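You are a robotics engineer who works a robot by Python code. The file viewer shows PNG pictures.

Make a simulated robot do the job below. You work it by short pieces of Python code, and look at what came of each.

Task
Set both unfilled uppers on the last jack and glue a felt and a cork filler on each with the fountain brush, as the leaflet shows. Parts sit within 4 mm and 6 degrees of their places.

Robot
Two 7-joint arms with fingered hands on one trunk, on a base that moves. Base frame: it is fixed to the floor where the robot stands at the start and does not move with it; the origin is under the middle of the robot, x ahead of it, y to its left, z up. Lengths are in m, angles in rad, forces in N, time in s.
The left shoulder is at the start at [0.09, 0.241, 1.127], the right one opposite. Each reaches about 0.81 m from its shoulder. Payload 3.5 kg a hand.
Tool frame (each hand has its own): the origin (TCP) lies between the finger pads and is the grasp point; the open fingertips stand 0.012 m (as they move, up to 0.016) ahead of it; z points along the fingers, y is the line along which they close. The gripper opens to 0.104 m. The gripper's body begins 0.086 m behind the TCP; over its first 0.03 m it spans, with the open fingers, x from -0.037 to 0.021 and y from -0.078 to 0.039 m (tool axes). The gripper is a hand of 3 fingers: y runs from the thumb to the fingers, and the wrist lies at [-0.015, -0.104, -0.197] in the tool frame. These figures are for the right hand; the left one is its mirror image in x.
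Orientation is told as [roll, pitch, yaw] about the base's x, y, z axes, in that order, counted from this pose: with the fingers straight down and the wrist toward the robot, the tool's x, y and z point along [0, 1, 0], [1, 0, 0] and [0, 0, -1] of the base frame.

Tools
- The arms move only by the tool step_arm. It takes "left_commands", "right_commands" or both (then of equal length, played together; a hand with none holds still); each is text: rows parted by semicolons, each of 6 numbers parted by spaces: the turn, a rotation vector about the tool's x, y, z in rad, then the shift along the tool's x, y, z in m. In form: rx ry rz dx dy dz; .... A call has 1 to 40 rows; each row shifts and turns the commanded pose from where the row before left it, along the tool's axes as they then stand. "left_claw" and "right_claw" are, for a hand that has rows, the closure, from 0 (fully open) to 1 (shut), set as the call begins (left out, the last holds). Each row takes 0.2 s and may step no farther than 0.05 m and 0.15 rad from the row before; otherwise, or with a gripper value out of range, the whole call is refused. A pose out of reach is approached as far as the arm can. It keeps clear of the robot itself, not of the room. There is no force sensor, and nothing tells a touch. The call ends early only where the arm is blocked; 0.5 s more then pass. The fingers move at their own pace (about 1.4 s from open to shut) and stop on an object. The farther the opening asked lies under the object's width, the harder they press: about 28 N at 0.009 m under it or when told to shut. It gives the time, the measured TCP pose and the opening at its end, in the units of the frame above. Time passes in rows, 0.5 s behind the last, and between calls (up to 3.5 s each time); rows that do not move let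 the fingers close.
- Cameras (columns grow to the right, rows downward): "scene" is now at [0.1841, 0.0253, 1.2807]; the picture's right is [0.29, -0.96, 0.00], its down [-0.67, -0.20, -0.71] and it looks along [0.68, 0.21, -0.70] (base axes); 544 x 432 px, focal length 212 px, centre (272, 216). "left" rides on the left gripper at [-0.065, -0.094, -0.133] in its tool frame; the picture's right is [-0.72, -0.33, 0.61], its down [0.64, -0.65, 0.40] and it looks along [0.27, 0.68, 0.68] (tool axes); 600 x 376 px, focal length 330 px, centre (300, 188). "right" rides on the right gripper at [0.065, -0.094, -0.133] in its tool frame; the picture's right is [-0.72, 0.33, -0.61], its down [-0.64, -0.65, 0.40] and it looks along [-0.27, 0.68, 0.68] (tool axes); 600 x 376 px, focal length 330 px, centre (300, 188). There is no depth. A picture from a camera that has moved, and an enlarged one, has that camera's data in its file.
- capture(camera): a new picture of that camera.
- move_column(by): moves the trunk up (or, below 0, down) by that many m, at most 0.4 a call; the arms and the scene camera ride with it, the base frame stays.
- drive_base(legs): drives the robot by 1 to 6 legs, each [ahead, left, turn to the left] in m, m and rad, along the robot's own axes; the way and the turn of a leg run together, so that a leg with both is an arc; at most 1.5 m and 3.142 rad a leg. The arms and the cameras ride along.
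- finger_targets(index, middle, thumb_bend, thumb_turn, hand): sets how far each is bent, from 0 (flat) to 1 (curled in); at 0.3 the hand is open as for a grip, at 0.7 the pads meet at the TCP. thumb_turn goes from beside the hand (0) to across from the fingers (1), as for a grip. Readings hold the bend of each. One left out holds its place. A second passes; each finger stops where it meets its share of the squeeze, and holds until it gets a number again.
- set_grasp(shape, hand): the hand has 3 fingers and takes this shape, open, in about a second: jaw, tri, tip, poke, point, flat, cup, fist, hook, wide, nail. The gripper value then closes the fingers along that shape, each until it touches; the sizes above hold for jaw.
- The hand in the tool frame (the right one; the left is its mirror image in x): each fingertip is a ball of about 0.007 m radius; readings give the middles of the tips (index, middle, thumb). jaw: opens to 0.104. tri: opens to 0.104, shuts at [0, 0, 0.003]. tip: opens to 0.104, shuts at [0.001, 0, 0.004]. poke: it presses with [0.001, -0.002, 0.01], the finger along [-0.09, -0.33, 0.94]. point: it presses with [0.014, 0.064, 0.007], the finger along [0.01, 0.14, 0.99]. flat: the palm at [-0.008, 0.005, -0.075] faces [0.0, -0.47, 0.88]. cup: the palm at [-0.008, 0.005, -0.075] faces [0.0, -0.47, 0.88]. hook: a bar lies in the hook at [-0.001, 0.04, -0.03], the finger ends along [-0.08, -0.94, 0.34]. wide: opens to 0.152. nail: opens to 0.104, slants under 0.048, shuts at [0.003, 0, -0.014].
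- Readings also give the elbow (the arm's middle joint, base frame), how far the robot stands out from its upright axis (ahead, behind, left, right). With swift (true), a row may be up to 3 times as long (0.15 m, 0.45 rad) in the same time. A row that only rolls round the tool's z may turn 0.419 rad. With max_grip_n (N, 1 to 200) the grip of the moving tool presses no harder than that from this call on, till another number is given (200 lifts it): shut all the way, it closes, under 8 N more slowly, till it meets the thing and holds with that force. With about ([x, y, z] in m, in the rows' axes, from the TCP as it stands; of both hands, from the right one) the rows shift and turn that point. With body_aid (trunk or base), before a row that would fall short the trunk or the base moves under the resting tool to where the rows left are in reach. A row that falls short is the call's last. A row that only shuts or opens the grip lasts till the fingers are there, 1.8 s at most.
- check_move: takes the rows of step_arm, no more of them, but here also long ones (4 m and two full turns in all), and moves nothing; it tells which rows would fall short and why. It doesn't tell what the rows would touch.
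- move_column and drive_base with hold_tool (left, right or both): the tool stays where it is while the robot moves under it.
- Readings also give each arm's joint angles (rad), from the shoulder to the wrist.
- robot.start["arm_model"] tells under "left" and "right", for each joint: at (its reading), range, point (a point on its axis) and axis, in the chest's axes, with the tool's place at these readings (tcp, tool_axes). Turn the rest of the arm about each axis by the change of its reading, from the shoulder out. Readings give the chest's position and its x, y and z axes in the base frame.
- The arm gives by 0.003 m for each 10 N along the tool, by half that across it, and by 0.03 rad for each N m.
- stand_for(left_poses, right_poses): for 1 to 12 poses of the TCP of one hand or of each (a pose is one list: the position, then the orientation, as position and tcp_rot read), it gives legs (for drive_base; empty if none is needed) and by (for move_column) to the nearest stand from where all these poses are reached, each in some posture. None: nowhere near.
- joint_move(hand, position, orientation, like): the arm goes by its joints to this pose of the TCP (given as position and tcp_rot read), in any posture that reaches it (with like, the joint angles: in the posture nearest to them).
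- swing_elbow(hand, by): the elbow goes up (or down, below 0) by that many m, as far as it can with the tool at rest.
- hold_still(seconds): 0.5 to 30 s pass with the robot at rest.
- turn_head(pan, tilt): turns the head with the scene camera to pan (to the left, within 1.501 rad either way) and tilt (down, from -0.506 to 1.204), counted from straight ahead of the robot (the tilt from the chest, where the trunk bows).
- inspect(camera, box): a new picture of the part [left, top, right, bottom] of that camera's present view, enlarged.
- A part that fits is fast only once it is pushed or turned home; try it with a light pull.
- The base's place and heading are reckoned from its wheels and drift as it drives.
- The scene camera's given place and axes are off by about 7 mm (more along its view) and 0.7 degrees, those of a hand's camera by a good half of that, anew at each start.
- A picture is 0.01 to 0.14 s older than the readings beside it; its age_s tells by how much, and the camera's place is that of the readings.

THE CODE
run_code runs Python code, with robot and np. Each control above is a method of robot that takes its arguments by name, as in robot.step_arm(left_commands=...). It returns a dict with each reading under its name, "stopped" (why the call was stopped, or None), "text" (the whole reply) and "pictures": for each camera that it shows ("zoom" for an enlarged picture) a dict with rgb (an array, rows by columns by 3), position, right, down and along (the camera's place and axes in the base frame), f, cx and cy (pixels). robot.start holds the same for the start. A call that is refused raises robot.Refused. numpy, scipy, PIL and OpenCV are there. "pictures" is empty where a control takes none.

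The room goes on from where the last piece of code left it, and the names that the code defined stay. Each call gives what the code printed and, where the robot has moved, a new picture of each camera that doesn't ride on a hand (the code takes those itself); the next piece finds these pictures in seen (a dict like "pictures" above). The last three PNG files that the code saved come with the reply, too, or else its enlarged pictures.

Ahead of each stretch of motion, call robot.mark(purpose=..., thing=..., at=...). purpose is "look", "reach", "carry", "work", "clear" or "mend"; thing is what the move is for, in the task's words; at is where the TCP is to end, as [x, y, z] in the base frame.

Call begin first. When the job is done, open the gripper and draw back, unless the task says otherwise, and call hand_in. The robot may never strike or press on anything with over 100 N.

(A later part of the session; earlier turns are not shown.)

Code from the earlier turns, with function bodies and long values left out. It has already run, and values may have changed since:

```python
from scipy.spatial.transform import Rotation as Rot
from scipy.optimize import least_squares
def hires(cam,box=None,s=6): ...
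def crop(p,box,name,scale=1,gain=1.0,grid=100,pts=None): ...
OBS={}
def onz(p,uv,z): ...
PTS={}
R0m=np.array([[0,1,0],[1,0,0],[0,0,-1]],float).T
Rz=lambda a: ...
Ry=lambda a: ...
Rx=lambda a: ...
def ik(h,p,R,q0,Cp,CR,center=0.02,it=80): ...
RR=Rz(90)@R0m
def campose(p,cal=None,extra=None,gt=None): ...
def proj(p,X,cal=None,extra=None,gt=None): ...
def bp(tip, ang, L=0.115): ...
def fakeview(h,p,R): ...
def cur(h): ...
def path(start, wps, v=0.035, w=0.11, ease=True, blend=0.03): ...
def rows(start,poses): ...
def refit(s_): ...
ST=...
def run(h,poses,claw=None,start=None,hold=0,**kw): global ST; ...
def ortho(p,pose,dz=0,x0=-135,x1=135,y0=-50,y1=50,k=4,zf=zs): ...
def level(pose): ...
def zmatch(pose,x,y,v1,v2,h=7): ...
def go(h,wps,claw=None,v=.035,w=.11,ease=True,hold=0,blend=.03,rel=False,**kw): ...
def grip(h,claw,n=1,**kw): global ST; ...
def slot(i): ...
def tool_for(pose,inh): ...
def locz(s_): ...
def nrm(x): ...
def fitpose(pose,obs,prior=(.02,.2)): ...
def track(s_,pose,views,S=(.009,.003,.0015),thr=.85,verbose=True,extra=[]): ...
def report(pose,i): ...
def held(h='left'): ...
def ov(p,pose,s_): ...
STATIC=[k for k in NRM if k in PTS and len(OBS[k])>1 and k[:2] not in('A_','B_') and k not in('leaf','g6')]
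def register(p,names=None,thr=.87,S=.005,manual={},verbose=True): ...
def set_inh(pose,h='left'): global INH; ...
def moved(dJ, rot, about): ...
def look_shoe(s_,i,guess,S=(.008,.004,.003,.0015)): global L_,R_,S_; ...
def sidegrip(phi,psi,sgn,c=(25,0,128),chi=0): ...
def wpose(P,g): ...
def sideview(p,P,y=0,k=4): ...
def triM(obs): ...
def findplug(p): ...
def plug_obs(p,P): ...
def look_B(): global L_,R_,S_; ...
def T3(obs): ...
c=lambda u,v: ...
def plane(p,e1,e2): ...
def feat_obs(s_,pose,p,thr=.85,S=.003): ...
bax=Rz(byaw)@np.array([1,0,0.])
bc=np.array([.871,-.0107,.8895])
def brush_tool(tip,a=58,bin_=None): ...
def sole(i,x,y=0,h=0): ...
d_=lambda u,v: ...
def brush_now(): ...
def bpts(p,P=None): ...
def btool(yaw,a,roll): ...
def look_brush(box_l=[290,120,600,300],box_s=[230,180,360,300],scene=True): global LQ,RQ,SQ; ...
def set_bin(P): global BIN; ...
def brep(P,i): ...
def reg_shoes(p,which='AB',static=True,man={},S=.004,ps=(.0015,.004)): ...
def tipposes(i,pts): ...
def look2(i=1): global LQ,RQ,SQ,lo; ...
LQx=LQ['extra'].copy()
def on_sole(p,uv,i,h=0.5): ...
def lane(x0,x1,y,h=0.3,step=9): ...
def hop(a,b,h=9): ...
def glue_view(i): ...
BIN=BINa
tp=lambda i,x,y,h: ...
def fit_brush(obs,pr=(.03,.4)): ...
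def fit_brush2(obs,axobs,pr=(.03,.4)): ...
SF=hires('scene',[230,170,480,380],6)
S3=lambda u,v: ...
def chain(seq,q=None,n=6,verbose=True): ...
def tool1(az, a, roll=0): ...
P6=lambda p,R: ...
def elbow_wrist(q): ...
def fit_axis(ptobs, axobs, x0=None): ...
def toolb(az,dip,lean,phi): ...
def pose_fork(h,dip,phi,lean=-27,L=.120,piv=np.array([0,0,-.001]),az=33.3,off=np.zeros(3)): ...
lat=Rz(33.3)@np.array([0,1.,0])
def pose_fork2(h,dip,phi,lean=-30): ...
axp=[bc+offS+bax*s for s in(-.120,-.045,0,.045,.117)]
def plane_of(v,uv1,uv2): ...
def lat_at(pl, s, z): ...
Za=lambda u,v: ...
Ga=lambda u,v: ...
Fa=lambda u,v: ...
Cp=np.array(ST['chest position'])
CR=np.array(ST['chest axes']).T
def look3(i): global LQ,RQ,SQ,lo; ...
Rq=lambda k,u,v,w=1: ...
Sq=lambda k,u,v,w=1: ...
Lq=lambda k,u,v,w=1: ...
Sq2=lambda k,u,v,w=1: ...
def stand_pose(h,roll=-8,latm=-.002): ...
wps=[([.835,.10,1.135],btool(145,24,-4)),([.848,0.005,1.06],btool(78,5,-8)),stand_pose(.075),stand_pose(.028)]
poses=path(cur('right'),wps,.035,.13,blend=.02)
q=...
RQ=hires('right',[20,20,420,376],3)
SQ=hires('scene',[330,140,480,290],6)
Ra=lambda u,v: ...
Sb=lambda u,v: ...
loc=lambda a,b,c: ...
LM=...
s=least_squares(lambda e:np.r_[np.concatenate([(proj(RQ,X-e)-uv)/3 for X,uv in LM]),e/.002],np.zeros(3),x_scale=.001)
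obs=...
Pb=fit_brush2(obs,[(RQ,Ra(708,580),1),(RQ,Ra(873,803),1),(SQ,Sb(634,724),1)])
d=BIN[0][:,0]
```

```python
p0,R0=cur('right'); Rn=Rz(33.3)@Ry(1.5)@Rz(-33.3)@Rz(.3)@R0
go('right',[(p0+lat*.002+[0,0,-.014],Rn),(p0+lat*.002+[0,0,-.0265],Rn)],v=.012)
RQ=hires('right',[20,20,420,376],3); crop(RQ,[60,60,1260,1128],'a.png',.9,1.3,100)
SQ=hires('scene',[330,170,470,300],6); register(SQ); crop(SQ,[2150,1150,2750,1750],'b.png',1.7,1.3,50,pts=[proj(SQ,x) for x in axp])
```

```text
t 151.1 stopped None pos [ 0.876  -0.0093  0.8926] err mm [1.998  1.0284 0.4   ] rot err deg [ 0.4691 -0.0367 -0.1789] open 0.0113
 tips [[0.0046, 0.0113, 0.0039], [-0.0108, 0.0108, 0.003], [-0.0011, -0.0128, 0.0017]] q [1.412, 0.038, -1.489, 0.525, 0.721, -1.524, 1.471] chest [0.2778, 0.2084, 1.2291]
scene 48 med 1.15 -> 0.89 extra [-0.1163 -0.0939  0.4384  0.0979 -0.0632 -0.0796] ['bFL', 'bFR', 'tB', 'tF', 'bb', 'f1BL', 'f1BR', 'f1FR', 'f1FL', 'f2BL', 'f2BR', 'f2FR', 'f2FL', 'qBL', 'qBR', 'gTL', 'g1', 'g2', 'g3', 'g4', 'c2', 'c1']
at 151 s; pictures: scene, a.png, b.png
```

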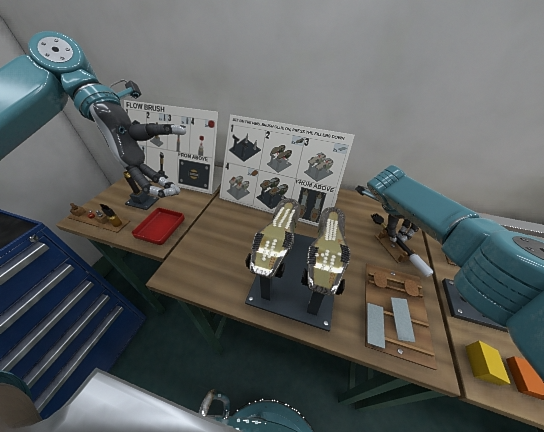

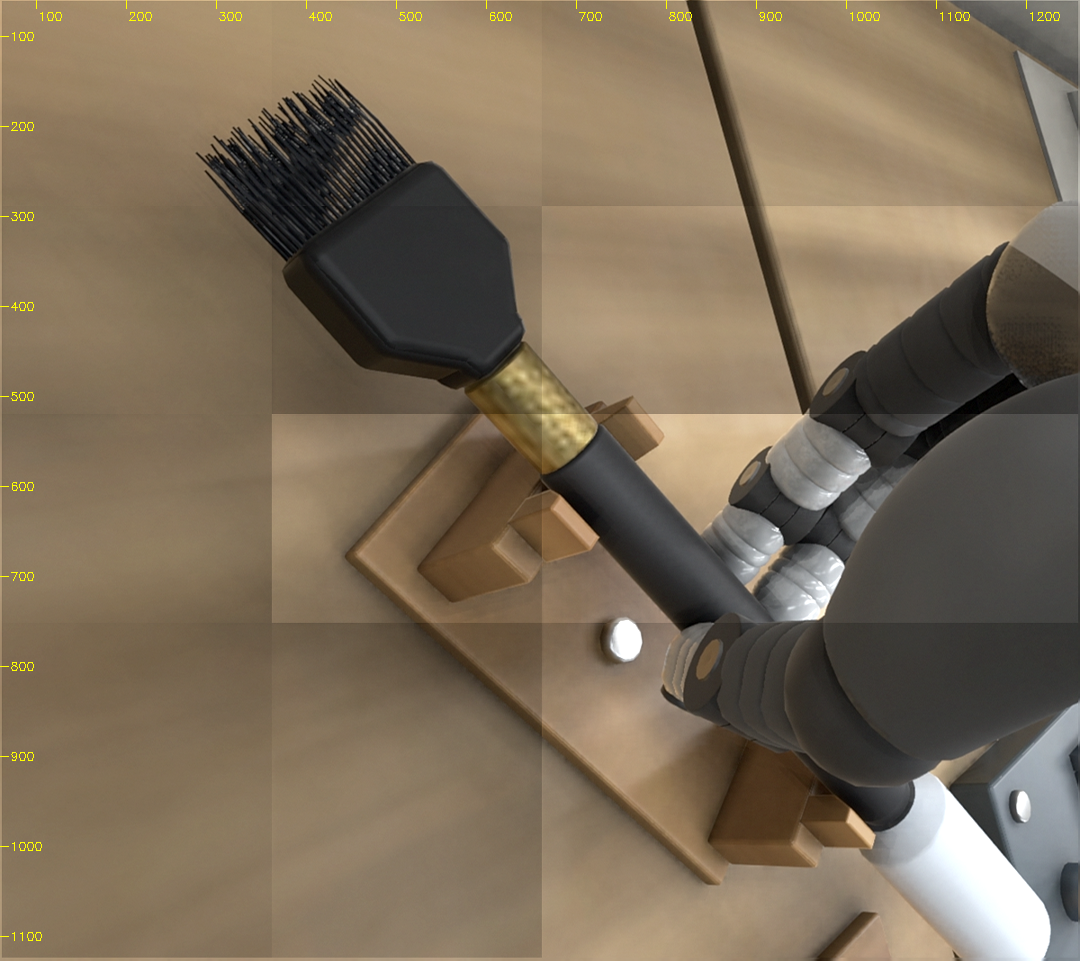

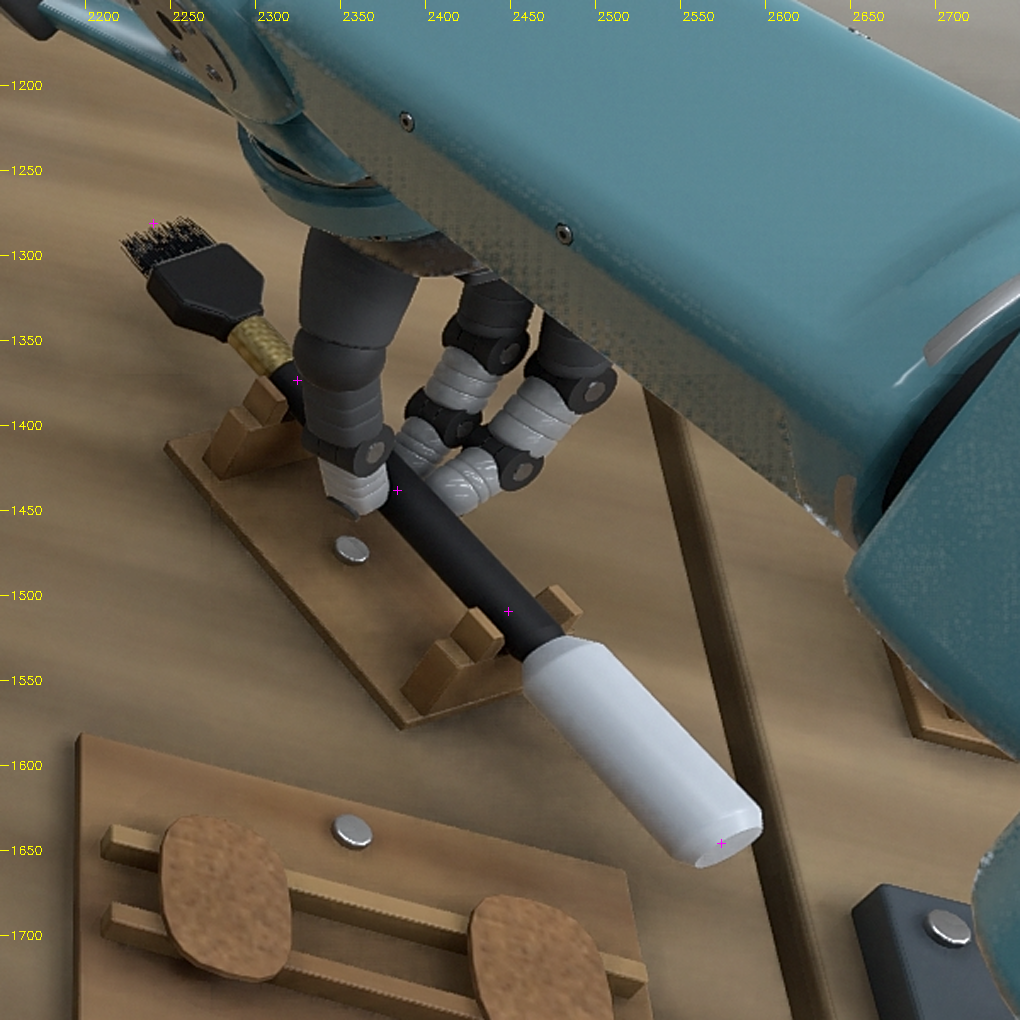

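```python
for k in PTS:
    if k[:2] in('f1','f2','c1','c2'): print(k,PTS[k].round(4),list(OBS.get(k,{})))
A_=lambda u,v:(1900+u/1.1,1150+v/1.1)
for n,uv in(('front rail back edge',(452,960)),('front rail r',(778,1072)),('rear rail',(443,786)),('rear rail r',(742,876))): print(n,onz(SF,A_(*uv),.8665))
def plate_pose(c):
    BL,BR,FR,FL=c; x=(BL+BR-FR-FL)/2; y=(BL+FL-BR-FR)/2; L,W=np.linalg.norm(x),np.linalg.norm(y); x/=L; y-=x*(y@x); y/=np.linalg.norm(y)
    return (np.c_[x,y,np.cross(x,y)],np.mean(c,0)),L,W
for f in('f1','f2'):
    P,L,W=plate_pose([PTS[f+k] for k in('BL','BR','FR','FL')]); print(f,P[1],np.degrees(Rot.from_matrix(P[0]).as_euler('xyz')),L,W)
F1=plate_pose([PTS['f1'+k] for k in('BL','BR','FR','FL')])[0]
p0,R0=cur('right'); Rf1=Rz(-1)@RR
wps=[(p0+[0,0,.05],R0),([.80,.015,.985],Rz(-20)@R0m),([.69,.045,.975],Rz(55)@R0m),(F1[1]+[-.002,0,.075],Rf1),(F1[1]+[-.002,0,.035],Rf1)]
poses=path(cur('right'),wps,.04,.145,blend=.025)
q=np.array(ST['right_joint angles'])
for p,R in poses[::2]+poses[-1:]: 
    q,e,m=ik('right',p,R,q,Cp,CR); print(p.round(3),'cam',(p+R@[.068,-.102,-.141]).round(3),[x.round(2) for x in elbow_wrist(q)],round(e,4),round(m,2))
print(len(poses),robot.check_move(right_commands=rows(cur('right'),poses))['text'])
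```

```text
f1BL [0.6576 0.0694 0.8689] ['S0', 'L0', 'R0', 'S1', 'R2']
f1BR [0.6568 0.0347 0.8699] ['S0', 'L0', 'R0', 'S1', 'R2']
f1FR [0.567  0.0366 0.869 ] ['S0', 'R0', 'S1', 'R2']
f1FL [0.5678 0.0711 0.8685] ['S0', 'R0', 'S1', 'R2']
f2BL [0.6837 0.0168 0.8775] ['S0', 'L0', 'R0', 'S1', 'R2']
f2BR [ 0.6888 -0.018   0.879 ] ['S0', 'L0', 'R0', 'S1', 'R2']
f2FR [ 0.6017 -0.0316  0.8609] ['S0', 'R0', 'S1', 'R2']
f2FL [0.5972 0.0027 0.8587] ['S0', 'R0', 'S1']
c2 [ 0.7316 -0.0386  0.8699] ['S0', 'R0', 'S1', 'R2']
c1 [0.7316 0.0364 0.8712] ['R0', 'S0', 'L0', 'S1']
front rail back edge [0.5908 0.0339 0.8665]
front rail r [ 0.5865 -0.0629  0.8665]
rear rail [0.6505 0.0327 0.8665]
rear rail r [ 0.6479 -0.0647  0.8665]
f1 [0.6123 0.0529 0.8691] [-1.2045 -0.3787 -1.1676] 0.0898286842830838 0.03464983150984379
f2 [ 0.6429 -0.0075  0.869 ] [ -3.1825 -11.8594   9.077 ] 0.0898152257129064 0.03489399152222073
[ 0.876 -0.009  0.91 ] cam [0.899 0.128 1.034] [array([ 0.59, -0.02,  1.15]), array([0.84, 0.09, 1.11])] 0.0 0.43
[ 0.858 -0.003  0.953] cam [0.856 0.131 1.083] [array([ 0.59, -0.1 ,  1.2 ]), array([0.8 , 0.08, 1.15])] 0.0 0.4
[0.825 0.007 0.971] cam [0.782 0.125 1.109] [array([ 0.57, -0.16,  1.2 ]), array([0.74, 0.06, 1.17])] 0.0 0.47
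[0.795 0.016 0.984] cam [0.717 0.111 1.125] [array([ 0.54, -0.21,  1.19]), array([0.69, 0.03, 1.18])] 0.0 0.56
[0.772 0.023 0.982] cam [0.671 0.092 1.123] [array([ 0.52, -0.23,  1.17]), array([0.67, 0.01, 1.18])] 0.0 0.58
[0.749 0.029 0.98 ] cam [0.632 0.068 1.121] [array([ 0.5 , -0.25,  1.16]), array([ 0.65, -0.01,  1.18])] 0.0 0.5
[0.725 0.035 0.978] cam [0.603 0.041 1.119] [array([ 0.48, -0.26,  1.15]), array([ 0.64, -0.03,  1.18])] 0.0 0.47
[0.702 0.042 0.976] cam [0.583 0.014 1.117] [array([ 0.47, -0.27,  1.15]), array([ 0.64, -0.04,  1.17])] 0.0 0.46
[0.672 0.047 0.968] cam [ 0.565 -0.013  1.109] [array([ 0.46, -0.27,  1.14]), array([ 0.64, -0.05,  1.17])] 0.0 0.45
[0.635 0.051 0.953] cam [ 0.548 -0.036  1.094] [array([ 0.45, -0.27,  1.13]), array([ 0.63, -0.05,  1.15])] 0.0 0.43
[0.61  0.053 0.917] cam [ 0.541 -0.048  1.058] [array([ 0.45, -0.27,  1.11]), array([ 0.62, -0.05,  1.11])] 0.0 0.45
[0.61  0.053 0.904] cam [ 0.541 -0.048  1.045] [array([ 0.44, -0.27,  1.1 ]), array([ 0.62, -0.05,  1.1 ])] 0.0 0.47
22 every row is in reach
right fingertips at the last pose, as now bent (base frame): [[0.605, 0.064, 0.898], [0.621, 0.063, 0.899], [0.61, 0.039, 0.9]]
at 151 s; pictures: scene
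```

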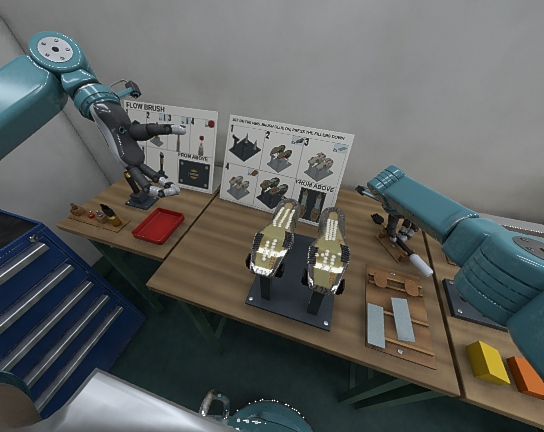

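```python
robot.mark(purpose='clear',thing='fountain brush',at=(p0+[0,0,.05]).tolist())
grip('right',.55)
robot.mark(purpose='reach',thing='first felt filler',at=(F1[1]+[-.002,0,.004]).tolist())
run('right',path(cur('right'),wps,.04,.145,blend=.025),start=cur('right'))
RT=hires('right',None,3); STr=hires('scene',[330,190,470,370],6); register(STr)
ob=register(RT)
cs=[PTS[f+k] for f in('f1','f2') for k in('BL','BR','FR','FL')]
crop(RT,[0,0,1800,1128],'a.png',.7,1.2,200,pts=[proj(RT,x) for x in cs])
crop(STr,[2050,1150,2800,2200],'b.png',1.0,1.3,100,pts=[proj(STr,x) for x in cs])
```

```text
t 152.7 None pos [0.8753, -0.0094, 0.8902] [-0.215, 0.013, -0.97] open 0.0473 tips [[0.0065, 0.0299, 0.0041], [-0.0111, 0.0312, 0.0039], [0.0006, -0.0318, 0.0029]] [0.52, 0.52, 0.51, 1.0]
t 157.6 stopped None pos [0.6103 0.0522 0.9066] err mm [-0.0052 -0.7363  2.5281] rot err deg [-0.2266  0.1753  0.2665] open 0.0475
 tips [[0.0065, 0.0299, 0.0041], [-0.0111, 0.0312, 0.0039], [0.0006, -0.0318, 0.0029]] q [1.342, 1.023, -1.597, 2.046, 1.667, -0.836, -0.691] chest [0.2781, 0.2084, 1.2287]
scene 43 med 0.93 -> 0.79 extra [-0.1264 -0.0814 -0.021  -0.1216 -0.057   0.3297] ['bFL', 'bFR', 'tB', 'tF', 'bb', 'f1FR', 'f1FL', 'f2FR', 'f2FL', 'qBL', 'qBR', 'gTL', 'g1', 'g2', 'g3', 'g4']
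right 6 med 6.11 -> 0.82 extra [ 1.3892  1.2651  0.5025  0.3035 -1.0439 -0.2831] ['bFR', 'bBR', 'tF', 'f1FR', 'f1FL', 'f2FL']
at 158 s; pictures: scene, a.png, b.png
```

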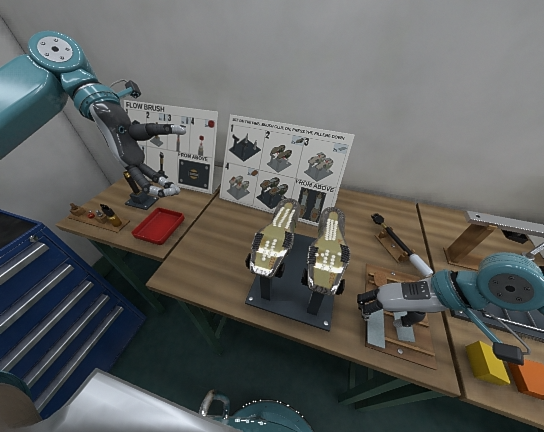

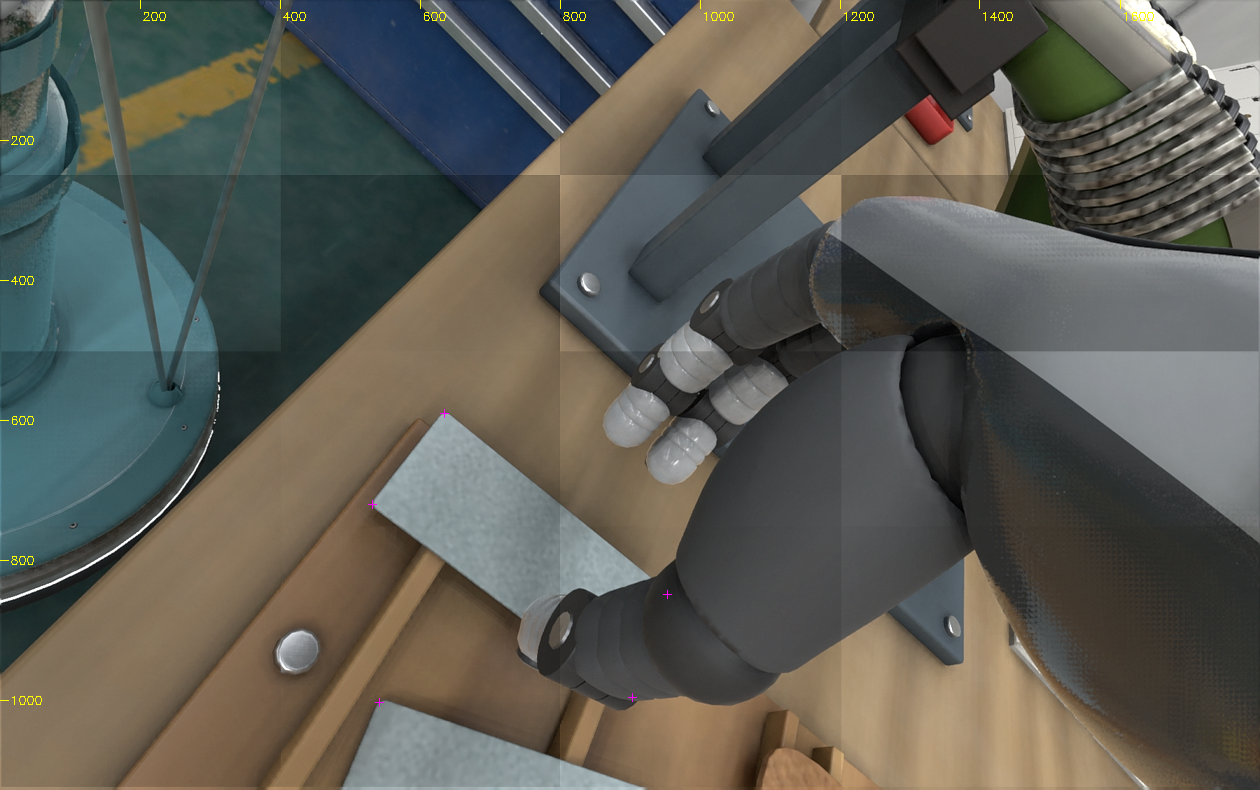

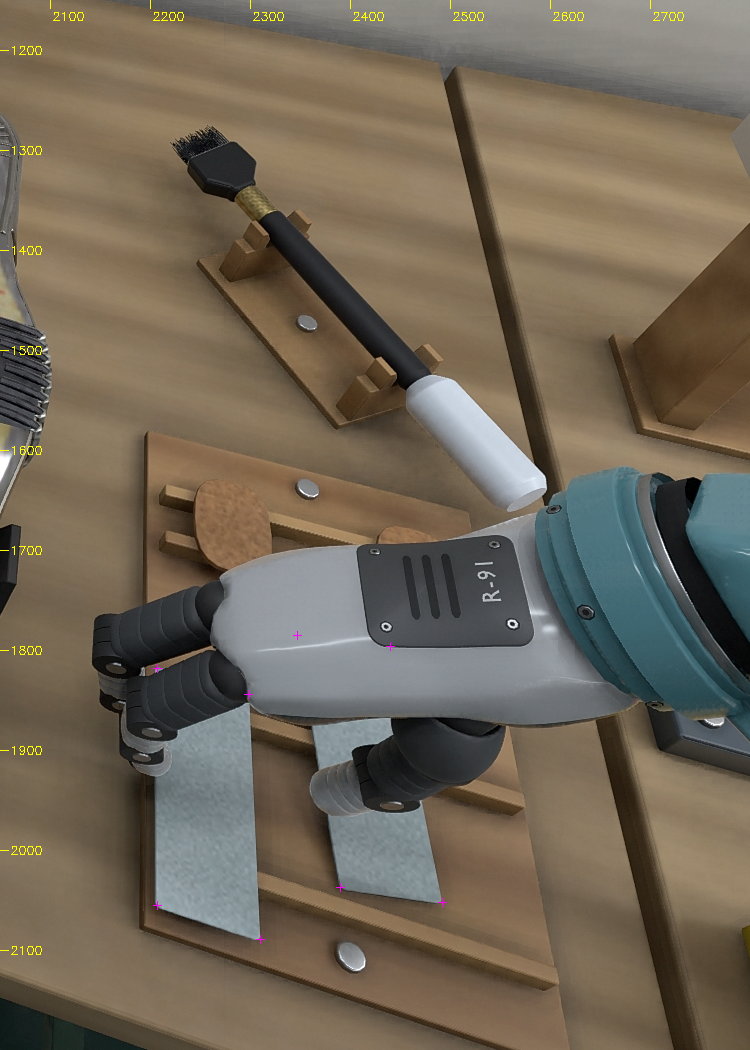

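```python
def true_tcp(v,h='right'):
    p,R=cur(h); o0,R0_=campose(v,extra=np.zeros(6)); o1,R1_=campose(v); D=R1_@R0_.T
    return o1+D@(p-o0),D@R
pt,Rt=true_tcp(RT); print('true - read',(pt-cur('right')[0])*1000)
Z=hires('right',[160,180,270,320],6); Z['extra']=RT['extra']; crop(Z,[960,1080,1620,1920],'a.png',1.4,1.2,100)
```

```text
true - read [ 1.7917 -0.0674 -0.0893]
at 158 s; pictures: a.png
```

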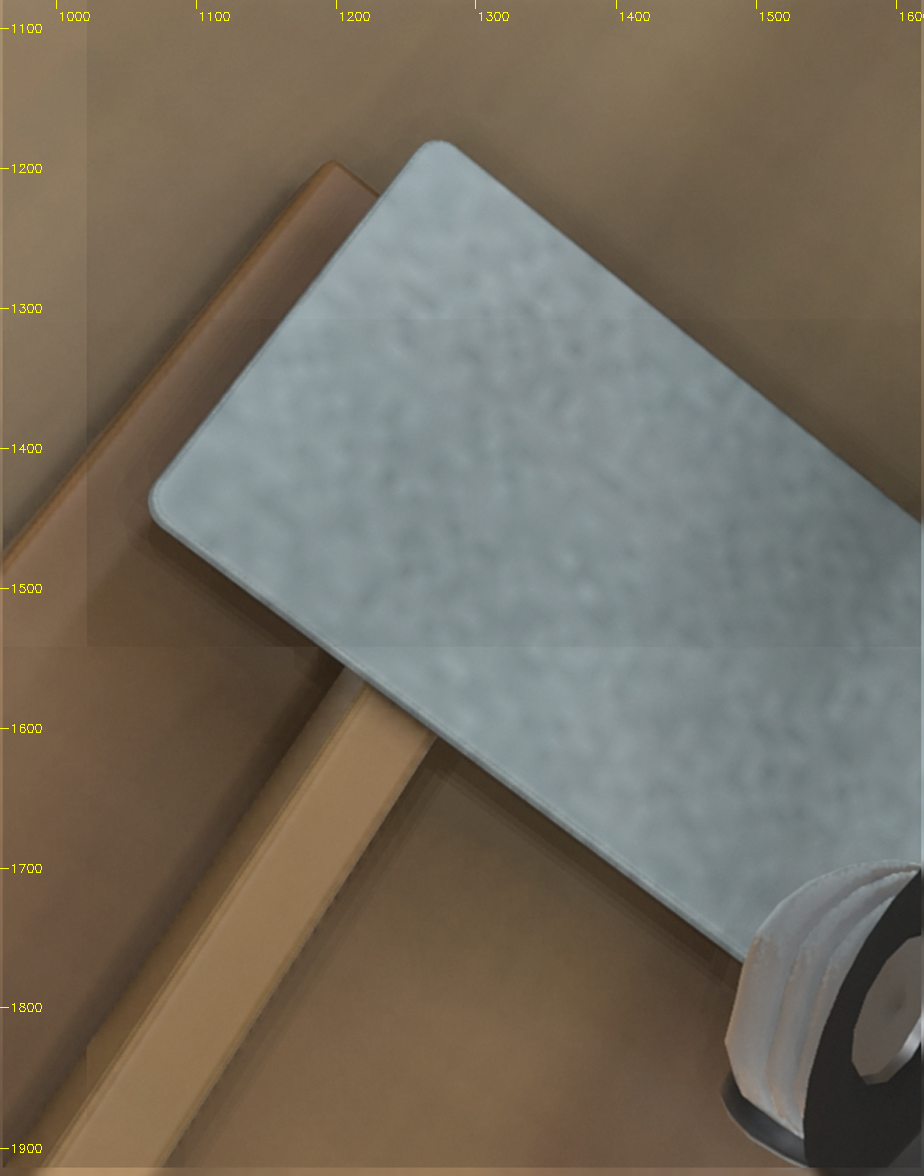

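```python
off=pt-cur('right')[0]
tgt=np.array([.6113,.0535,.8722]); Rf1=Rz(-1.2)@RR
go('right',[(tgt-off,Rf1)],v=.017)
RT2=hires('right',[130,100,420,376],3); register(RT2,names=['tF','f1FR','f1FL','f2FL','bFR'])
pt,Rt=true_tcp(RT2); print(pt,[(pt+Rt@np.array(t)).round(4) for t in ST['right_fingertips']])
crop(RT2,[390,300,1260,1128],'a.png',1.2,1.2,100)
```

```text
t 158.8 stopped None pos [0.6099 0.0538 0.8718] err mm [ 0.3917  0.2326 -0.4893] rot err deg [-0.2279  0.0622 -0.049 ] open 0.0475
 tips [[0.0065, 0.0299, 0.0041], [-0.0111, 0.0312, 0.0039], [0.0006, -0.0318, 0.0029]] q [1.274, 0.997, -1.62, 1.997, 1.62, -0.778, -0.717] chest [0.2782, 0.2084, 1.2287]
right 4 med 8.24 -> 0.65 extra [ 2.1216 -0.2553  0.0372  0.0418  0.684  -0.0746] ['f1FR', 'f1FL', 'f2FL', 'bFR']
[0.6114 0.0547 0.8732] [array([0.6055, 0.0847, 0.869 ]), array([0.6232, 0.0856, 0.8692]), array([0.6101, 0.0229, 0.8705])]
at 159 s; pictures: scene, a.png
```

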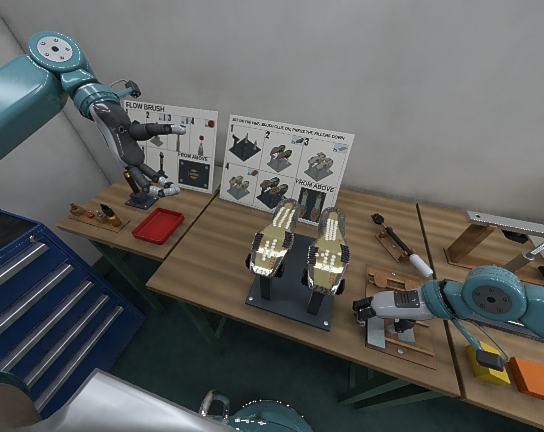

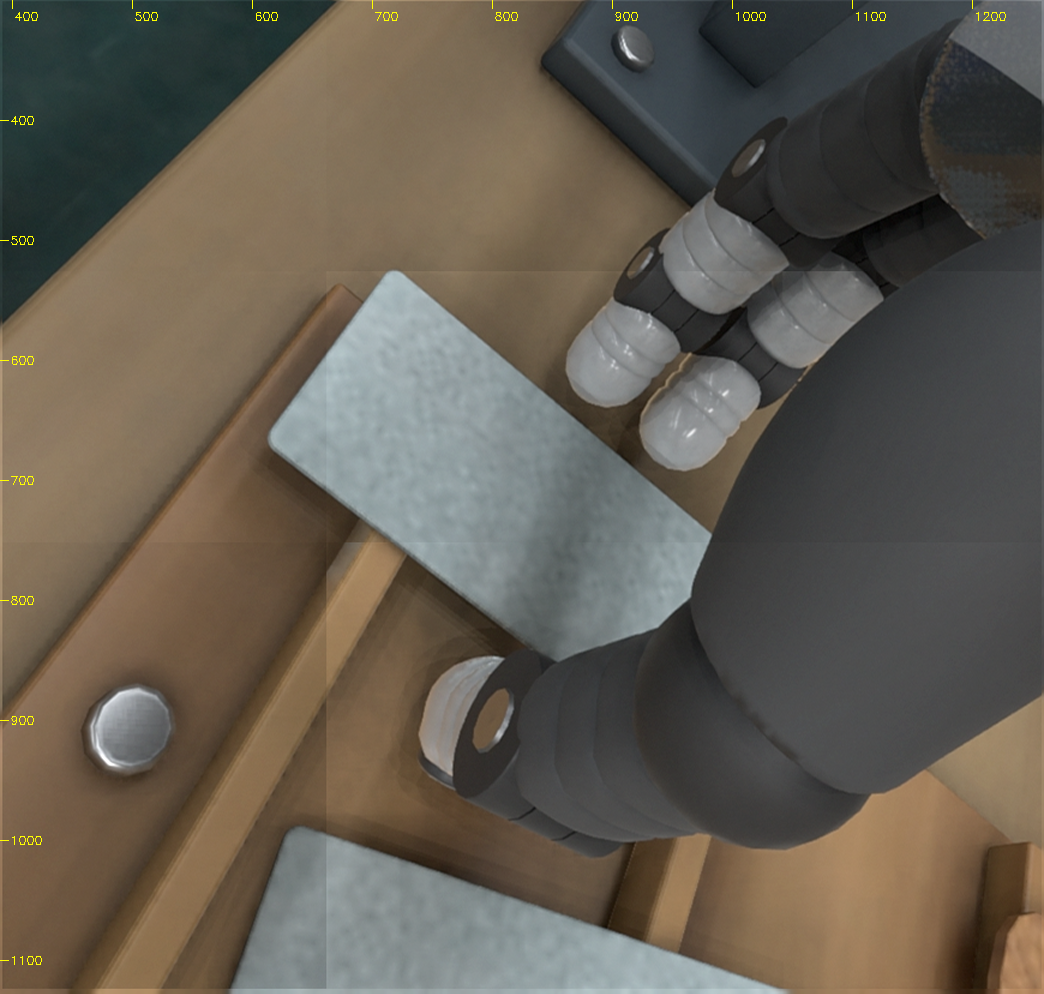

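```python
r=robot.step_arm(right_commands='0 0 0 0 0 0.001; 0 0 0 0 0 0; 0 0 0 0 0 0',right_claw=.74,max_grip_n=8); ST=r
print(r['time'],r['right_opening'],r['right_fingertips'],r['right_position'])
RT3=hires('right',[130,100,420,376],3); crop(RT3,[390,300,1260,1128],'a.png',1.2,1.2,100)
```

```text
160.6 0.0236 [[0.0056, 0.0168, 0.0039], [-0.011, 0.019, 0.0048], [0.0006, -0.0169, 0.002]] [0.6092, 0.054, 0.8695]
at 161 s; pictures: scene, a.png
```

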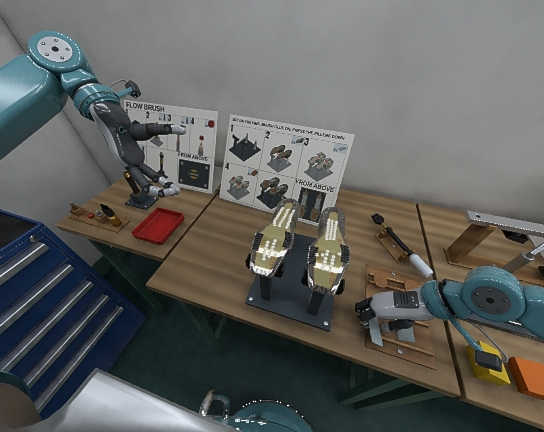

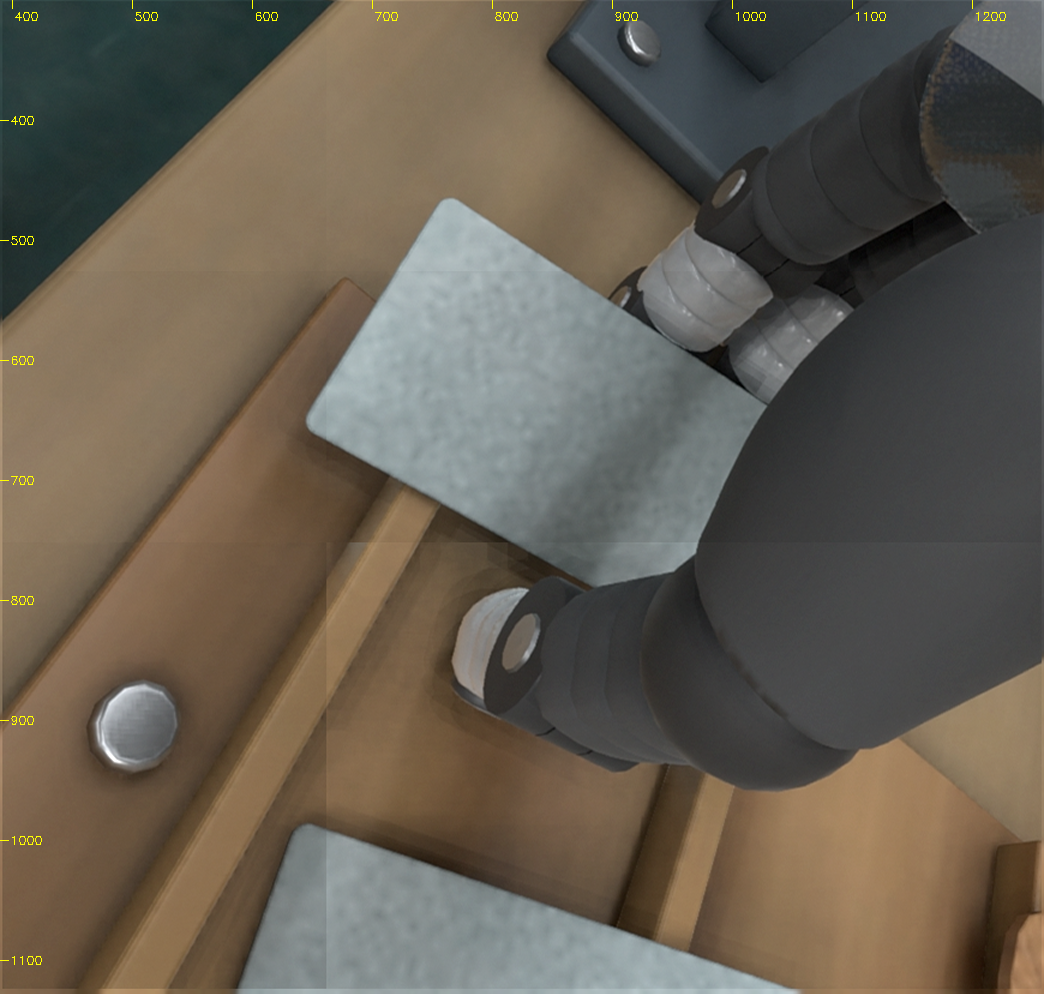

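```python
register(RT3,names=['tF','f2FL','bFR'],S=.004); pt,Rt=true_tcp(RT3); print(pt,[(pt+Rt@np.array(t)).round(4) for t in ST['right_fingertips']], ST['right_bend'])
STr=hires('scene',[340,280,450,370],6); register(STr,names=[k for k in STATIC if k[:2]!='f1'])
crop(STr,[2100,1730,2560,2160],'a.png',2.4,1.4,50)
Z=hires('right',[260,150,370,260],6); crop(Z,[1560,900,2220,1560],'b.png',1.5,1.2,100)
LT=hires('left',[380,130,520,260],6); LT['extra']=LQx; print(proj(LT,pt)); crop(LT,[2280,780,3120,1560],'c.png',1.2,1.2,100)
```

```text
right 2 med 3.09 -> 0.57 extra [-0.1434  0.6207  0.1289 -0.4729 -0.9072 -0.9794] ['f2FL', 'bFR']
[0.6095 0.0535 0.869 ] [array([0.6042, 0.0704, 0.865 ]), array([0.6209, 0.0723, 0.8641]), array([0.6085, 0.0366, 0.8671])] [0.63, 0.61, 0.61, 1.0]
scene 40 med 0.92 -> 0.87 extra [-0.0246 -0.1467  0.0671 -0.0764 -0.0811  0.2936] ['bFL', 'bFR', 'tF', 'f2FR', 'f2FL', 'qBL', 'qBR', 'gTL', 'g1', 'g2', 'g3', 'g4', 'c1']
[2568.3133 1264.9228]
at 161 s; pictures: a.png, b.png, c.png
```

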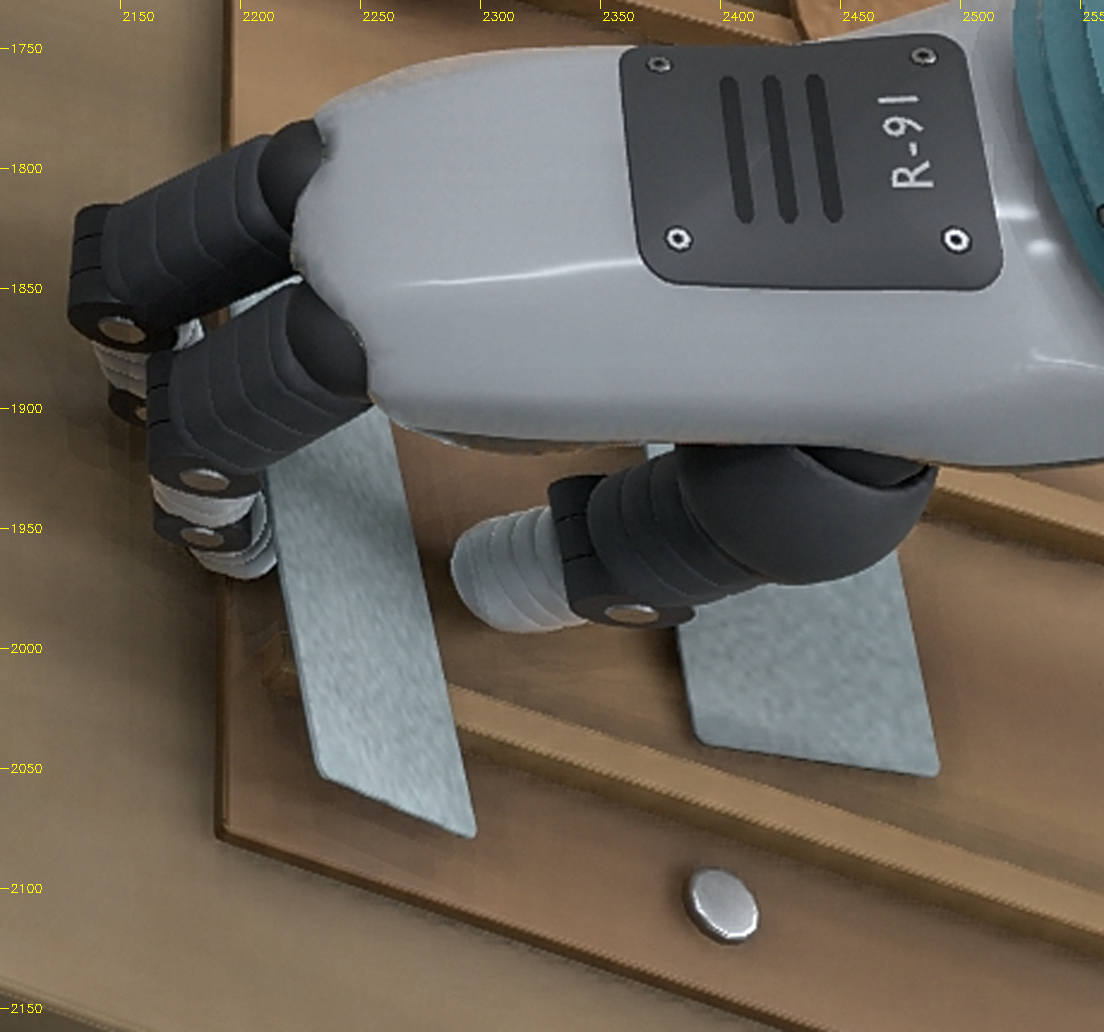

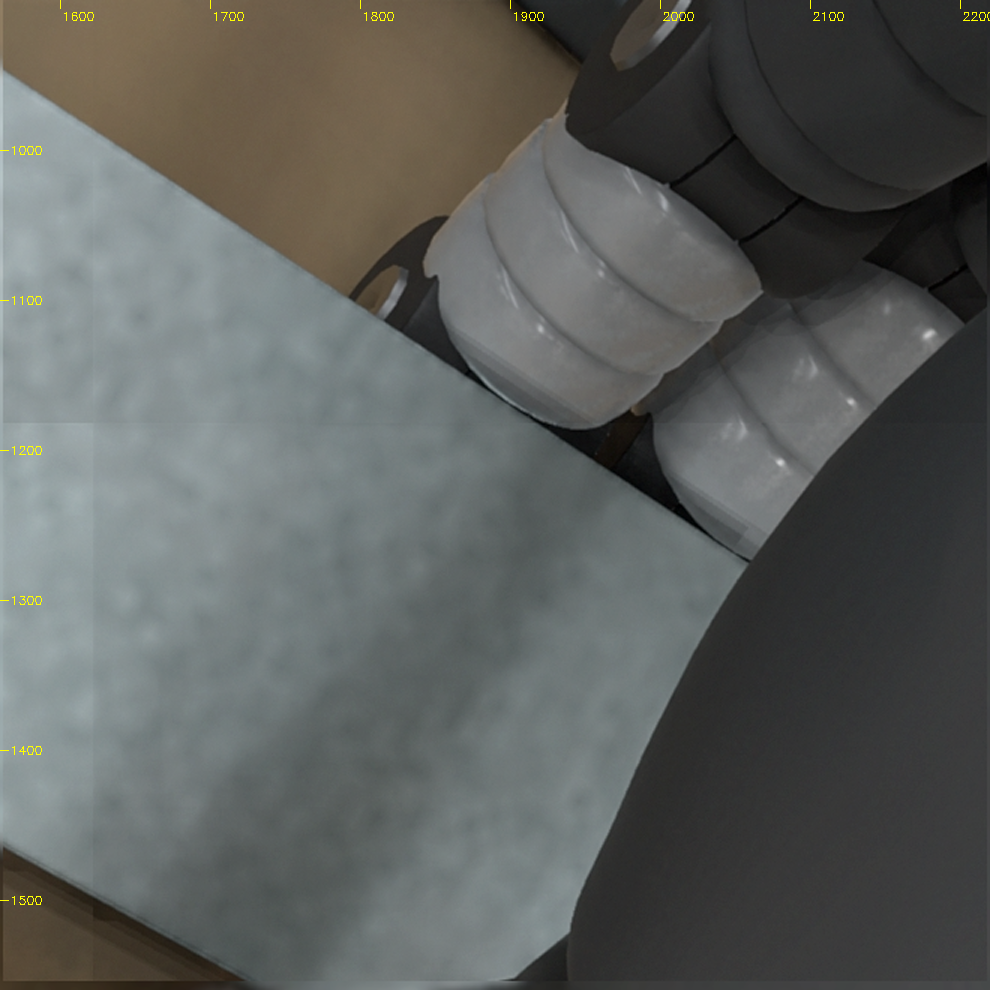

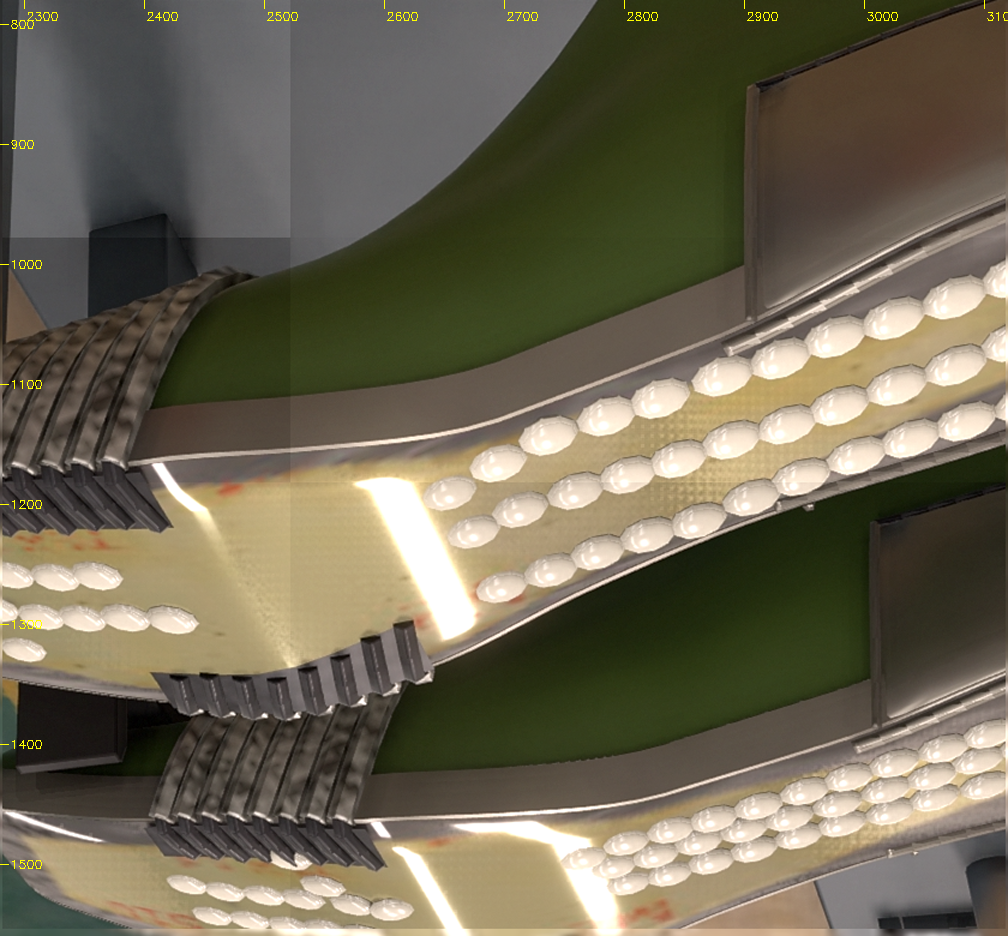

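```python
FM={'BL':np.array([.0449,.0174,0]),'BR':np.array([.0449,-.0174,0]),'FR':np.array([-.0449,-.0174,0]),'FL':np.array([-.0449,.0174,0])}
FE={'L':('FL','BL'),'R':('FR','BR'),'F':('FL','FR'),'B':('BL','BR')}
def fit_plate(P0,pts,edges=[],pr=(.03,.6),verbose=True):
    def mk(x): return Rot.from_rotvec(x[3:6]).as_matrix()@P0[0],P0[1]+x[:3]
    def res(x):
        R,t=mk(x); r=[x[:3]/pr[0],x[3:6]/pr[1]]
        for v,k,uv in pts:
            X=R@FM[k]+t; r.append((proj(v,X)-np.array(uv))*np.linalg.norm(X-v['position'])/v['f']/.0005)
        for v,k,uv in edges:
            a,b=[proj(v,R@(FM[j]*1.012)+t) for j in FE[k]]; d=(b-a)/np.linalg.norm(b-a); e=np.array(uv)-a
            r.append([(d[0]*e[1]-d[1]*e[0])*np.linalg.norm(t-v['position'])/v['f']/.0005])
        return np.concatenate(r)
    s=least_squares(res,np.zeros(6),loss='soft_l1',x_scale=.001); P=mk(s.x)
    if verbose: print('res',s.fun[6:].round(1),'centre',P[1].round(4),'euler',np.degrees(Rot.from_matrix(P[0]).as_euler('xyz')).round(1))
    return P
Ra=lambda u,v:(390+u/1.2,300+v/1.2); Sb=lambda u,v:(2100+u/2.4,1730+v/2.4)
Ft=fit_plate(F1,[(RT3,'FL',Ra(450,198)),(RT3,'FR',Ra(307,424)),(STr,'FL',Sb(321,775)),(STr,'FR',Sb(474,836))],[(RT3,'L',Ra(765,404)),(RT3,'R',Ra(596,587)),(STr,'R',Sb(390,420)),(STr,'L',Sb(268,470))])
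print({k:(Ft[0]@m+Ft[1]).round(4) for k,m in FM.items()})
print('rail end',onz(STr,Sb(266,650),.867),onz(STr,Sb(268,680),.867))
```

```text
res [-0.9 -0.5 -0.4  0.3  0.1 -1.7 -0.   0.1 -0.2  0.5 -0.1  0. ] centre [0.6115 0.0616 0.8793] euler [35.1 -1.   9.1]
{'BL': array([0.6534, 0.0828, 0.8901]), 'BR': array([0.6582, 0.0547, 0.8701]), 'FR': array([0.5696, 0.0405, 0.8686]), 'FL': array([0.5647, 0.0686, 0.8886])}
rail end [0.5877 0.069  0.867 ] [0.5834 0.0688 0.867 ]
at 161 s; pictures: none, as the robot has not moved
```

```python
robot.mark(purpose='mend',thing='first felt filler',at=[.6093,.044,.8695])
p0,R0=cur('right')
go('right',[(p0+[0,-.010,0],R0)],v=.005)
RT3=hires('right',[130,100,420,376],3); crop(RT3,[390,300,1260,1128],'a.png',1.2,1.2,100)
STr=hires('scene',[340,280,450,370],6); register(STr,names=[k for k in STATIC if k[:2]!='f1'])
crop(STr,[2100,1730,2560,2160],'b.png',2.4,1.4,50)
```

```text
t 162.0 stopped None pos [0.6108 0.045  0.8695] err mm [ 1.6  1.  -0. ] rot err deg [-0.0025 -0.1146  0.0005] open 0.0251
 tips [[0.0061, 0.0201, 0.0042], [-0.0106, 0.0206, 0.005], [-0.0003, -0.0215, 0.0034]] q [1.264, 1.019, -1.613, 1.99, 1.642, -0.78, -0.759] chest [0.2781, 0.2083, 1.2287]
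scene 40 med 0.97 -> 0.86 extra [-0.0766 -0.1479  0.123  -0.1521 -0.1116  0.3327] ['bFL', 'bFR', 'tF', 'f2FR', 'f2FL', 'qBL', 'qBR', 'gTL', 'g1', 'g2', 'g3', 'g4', 'c1']
at 162 s; pictures: scene, a.png, b.png
```

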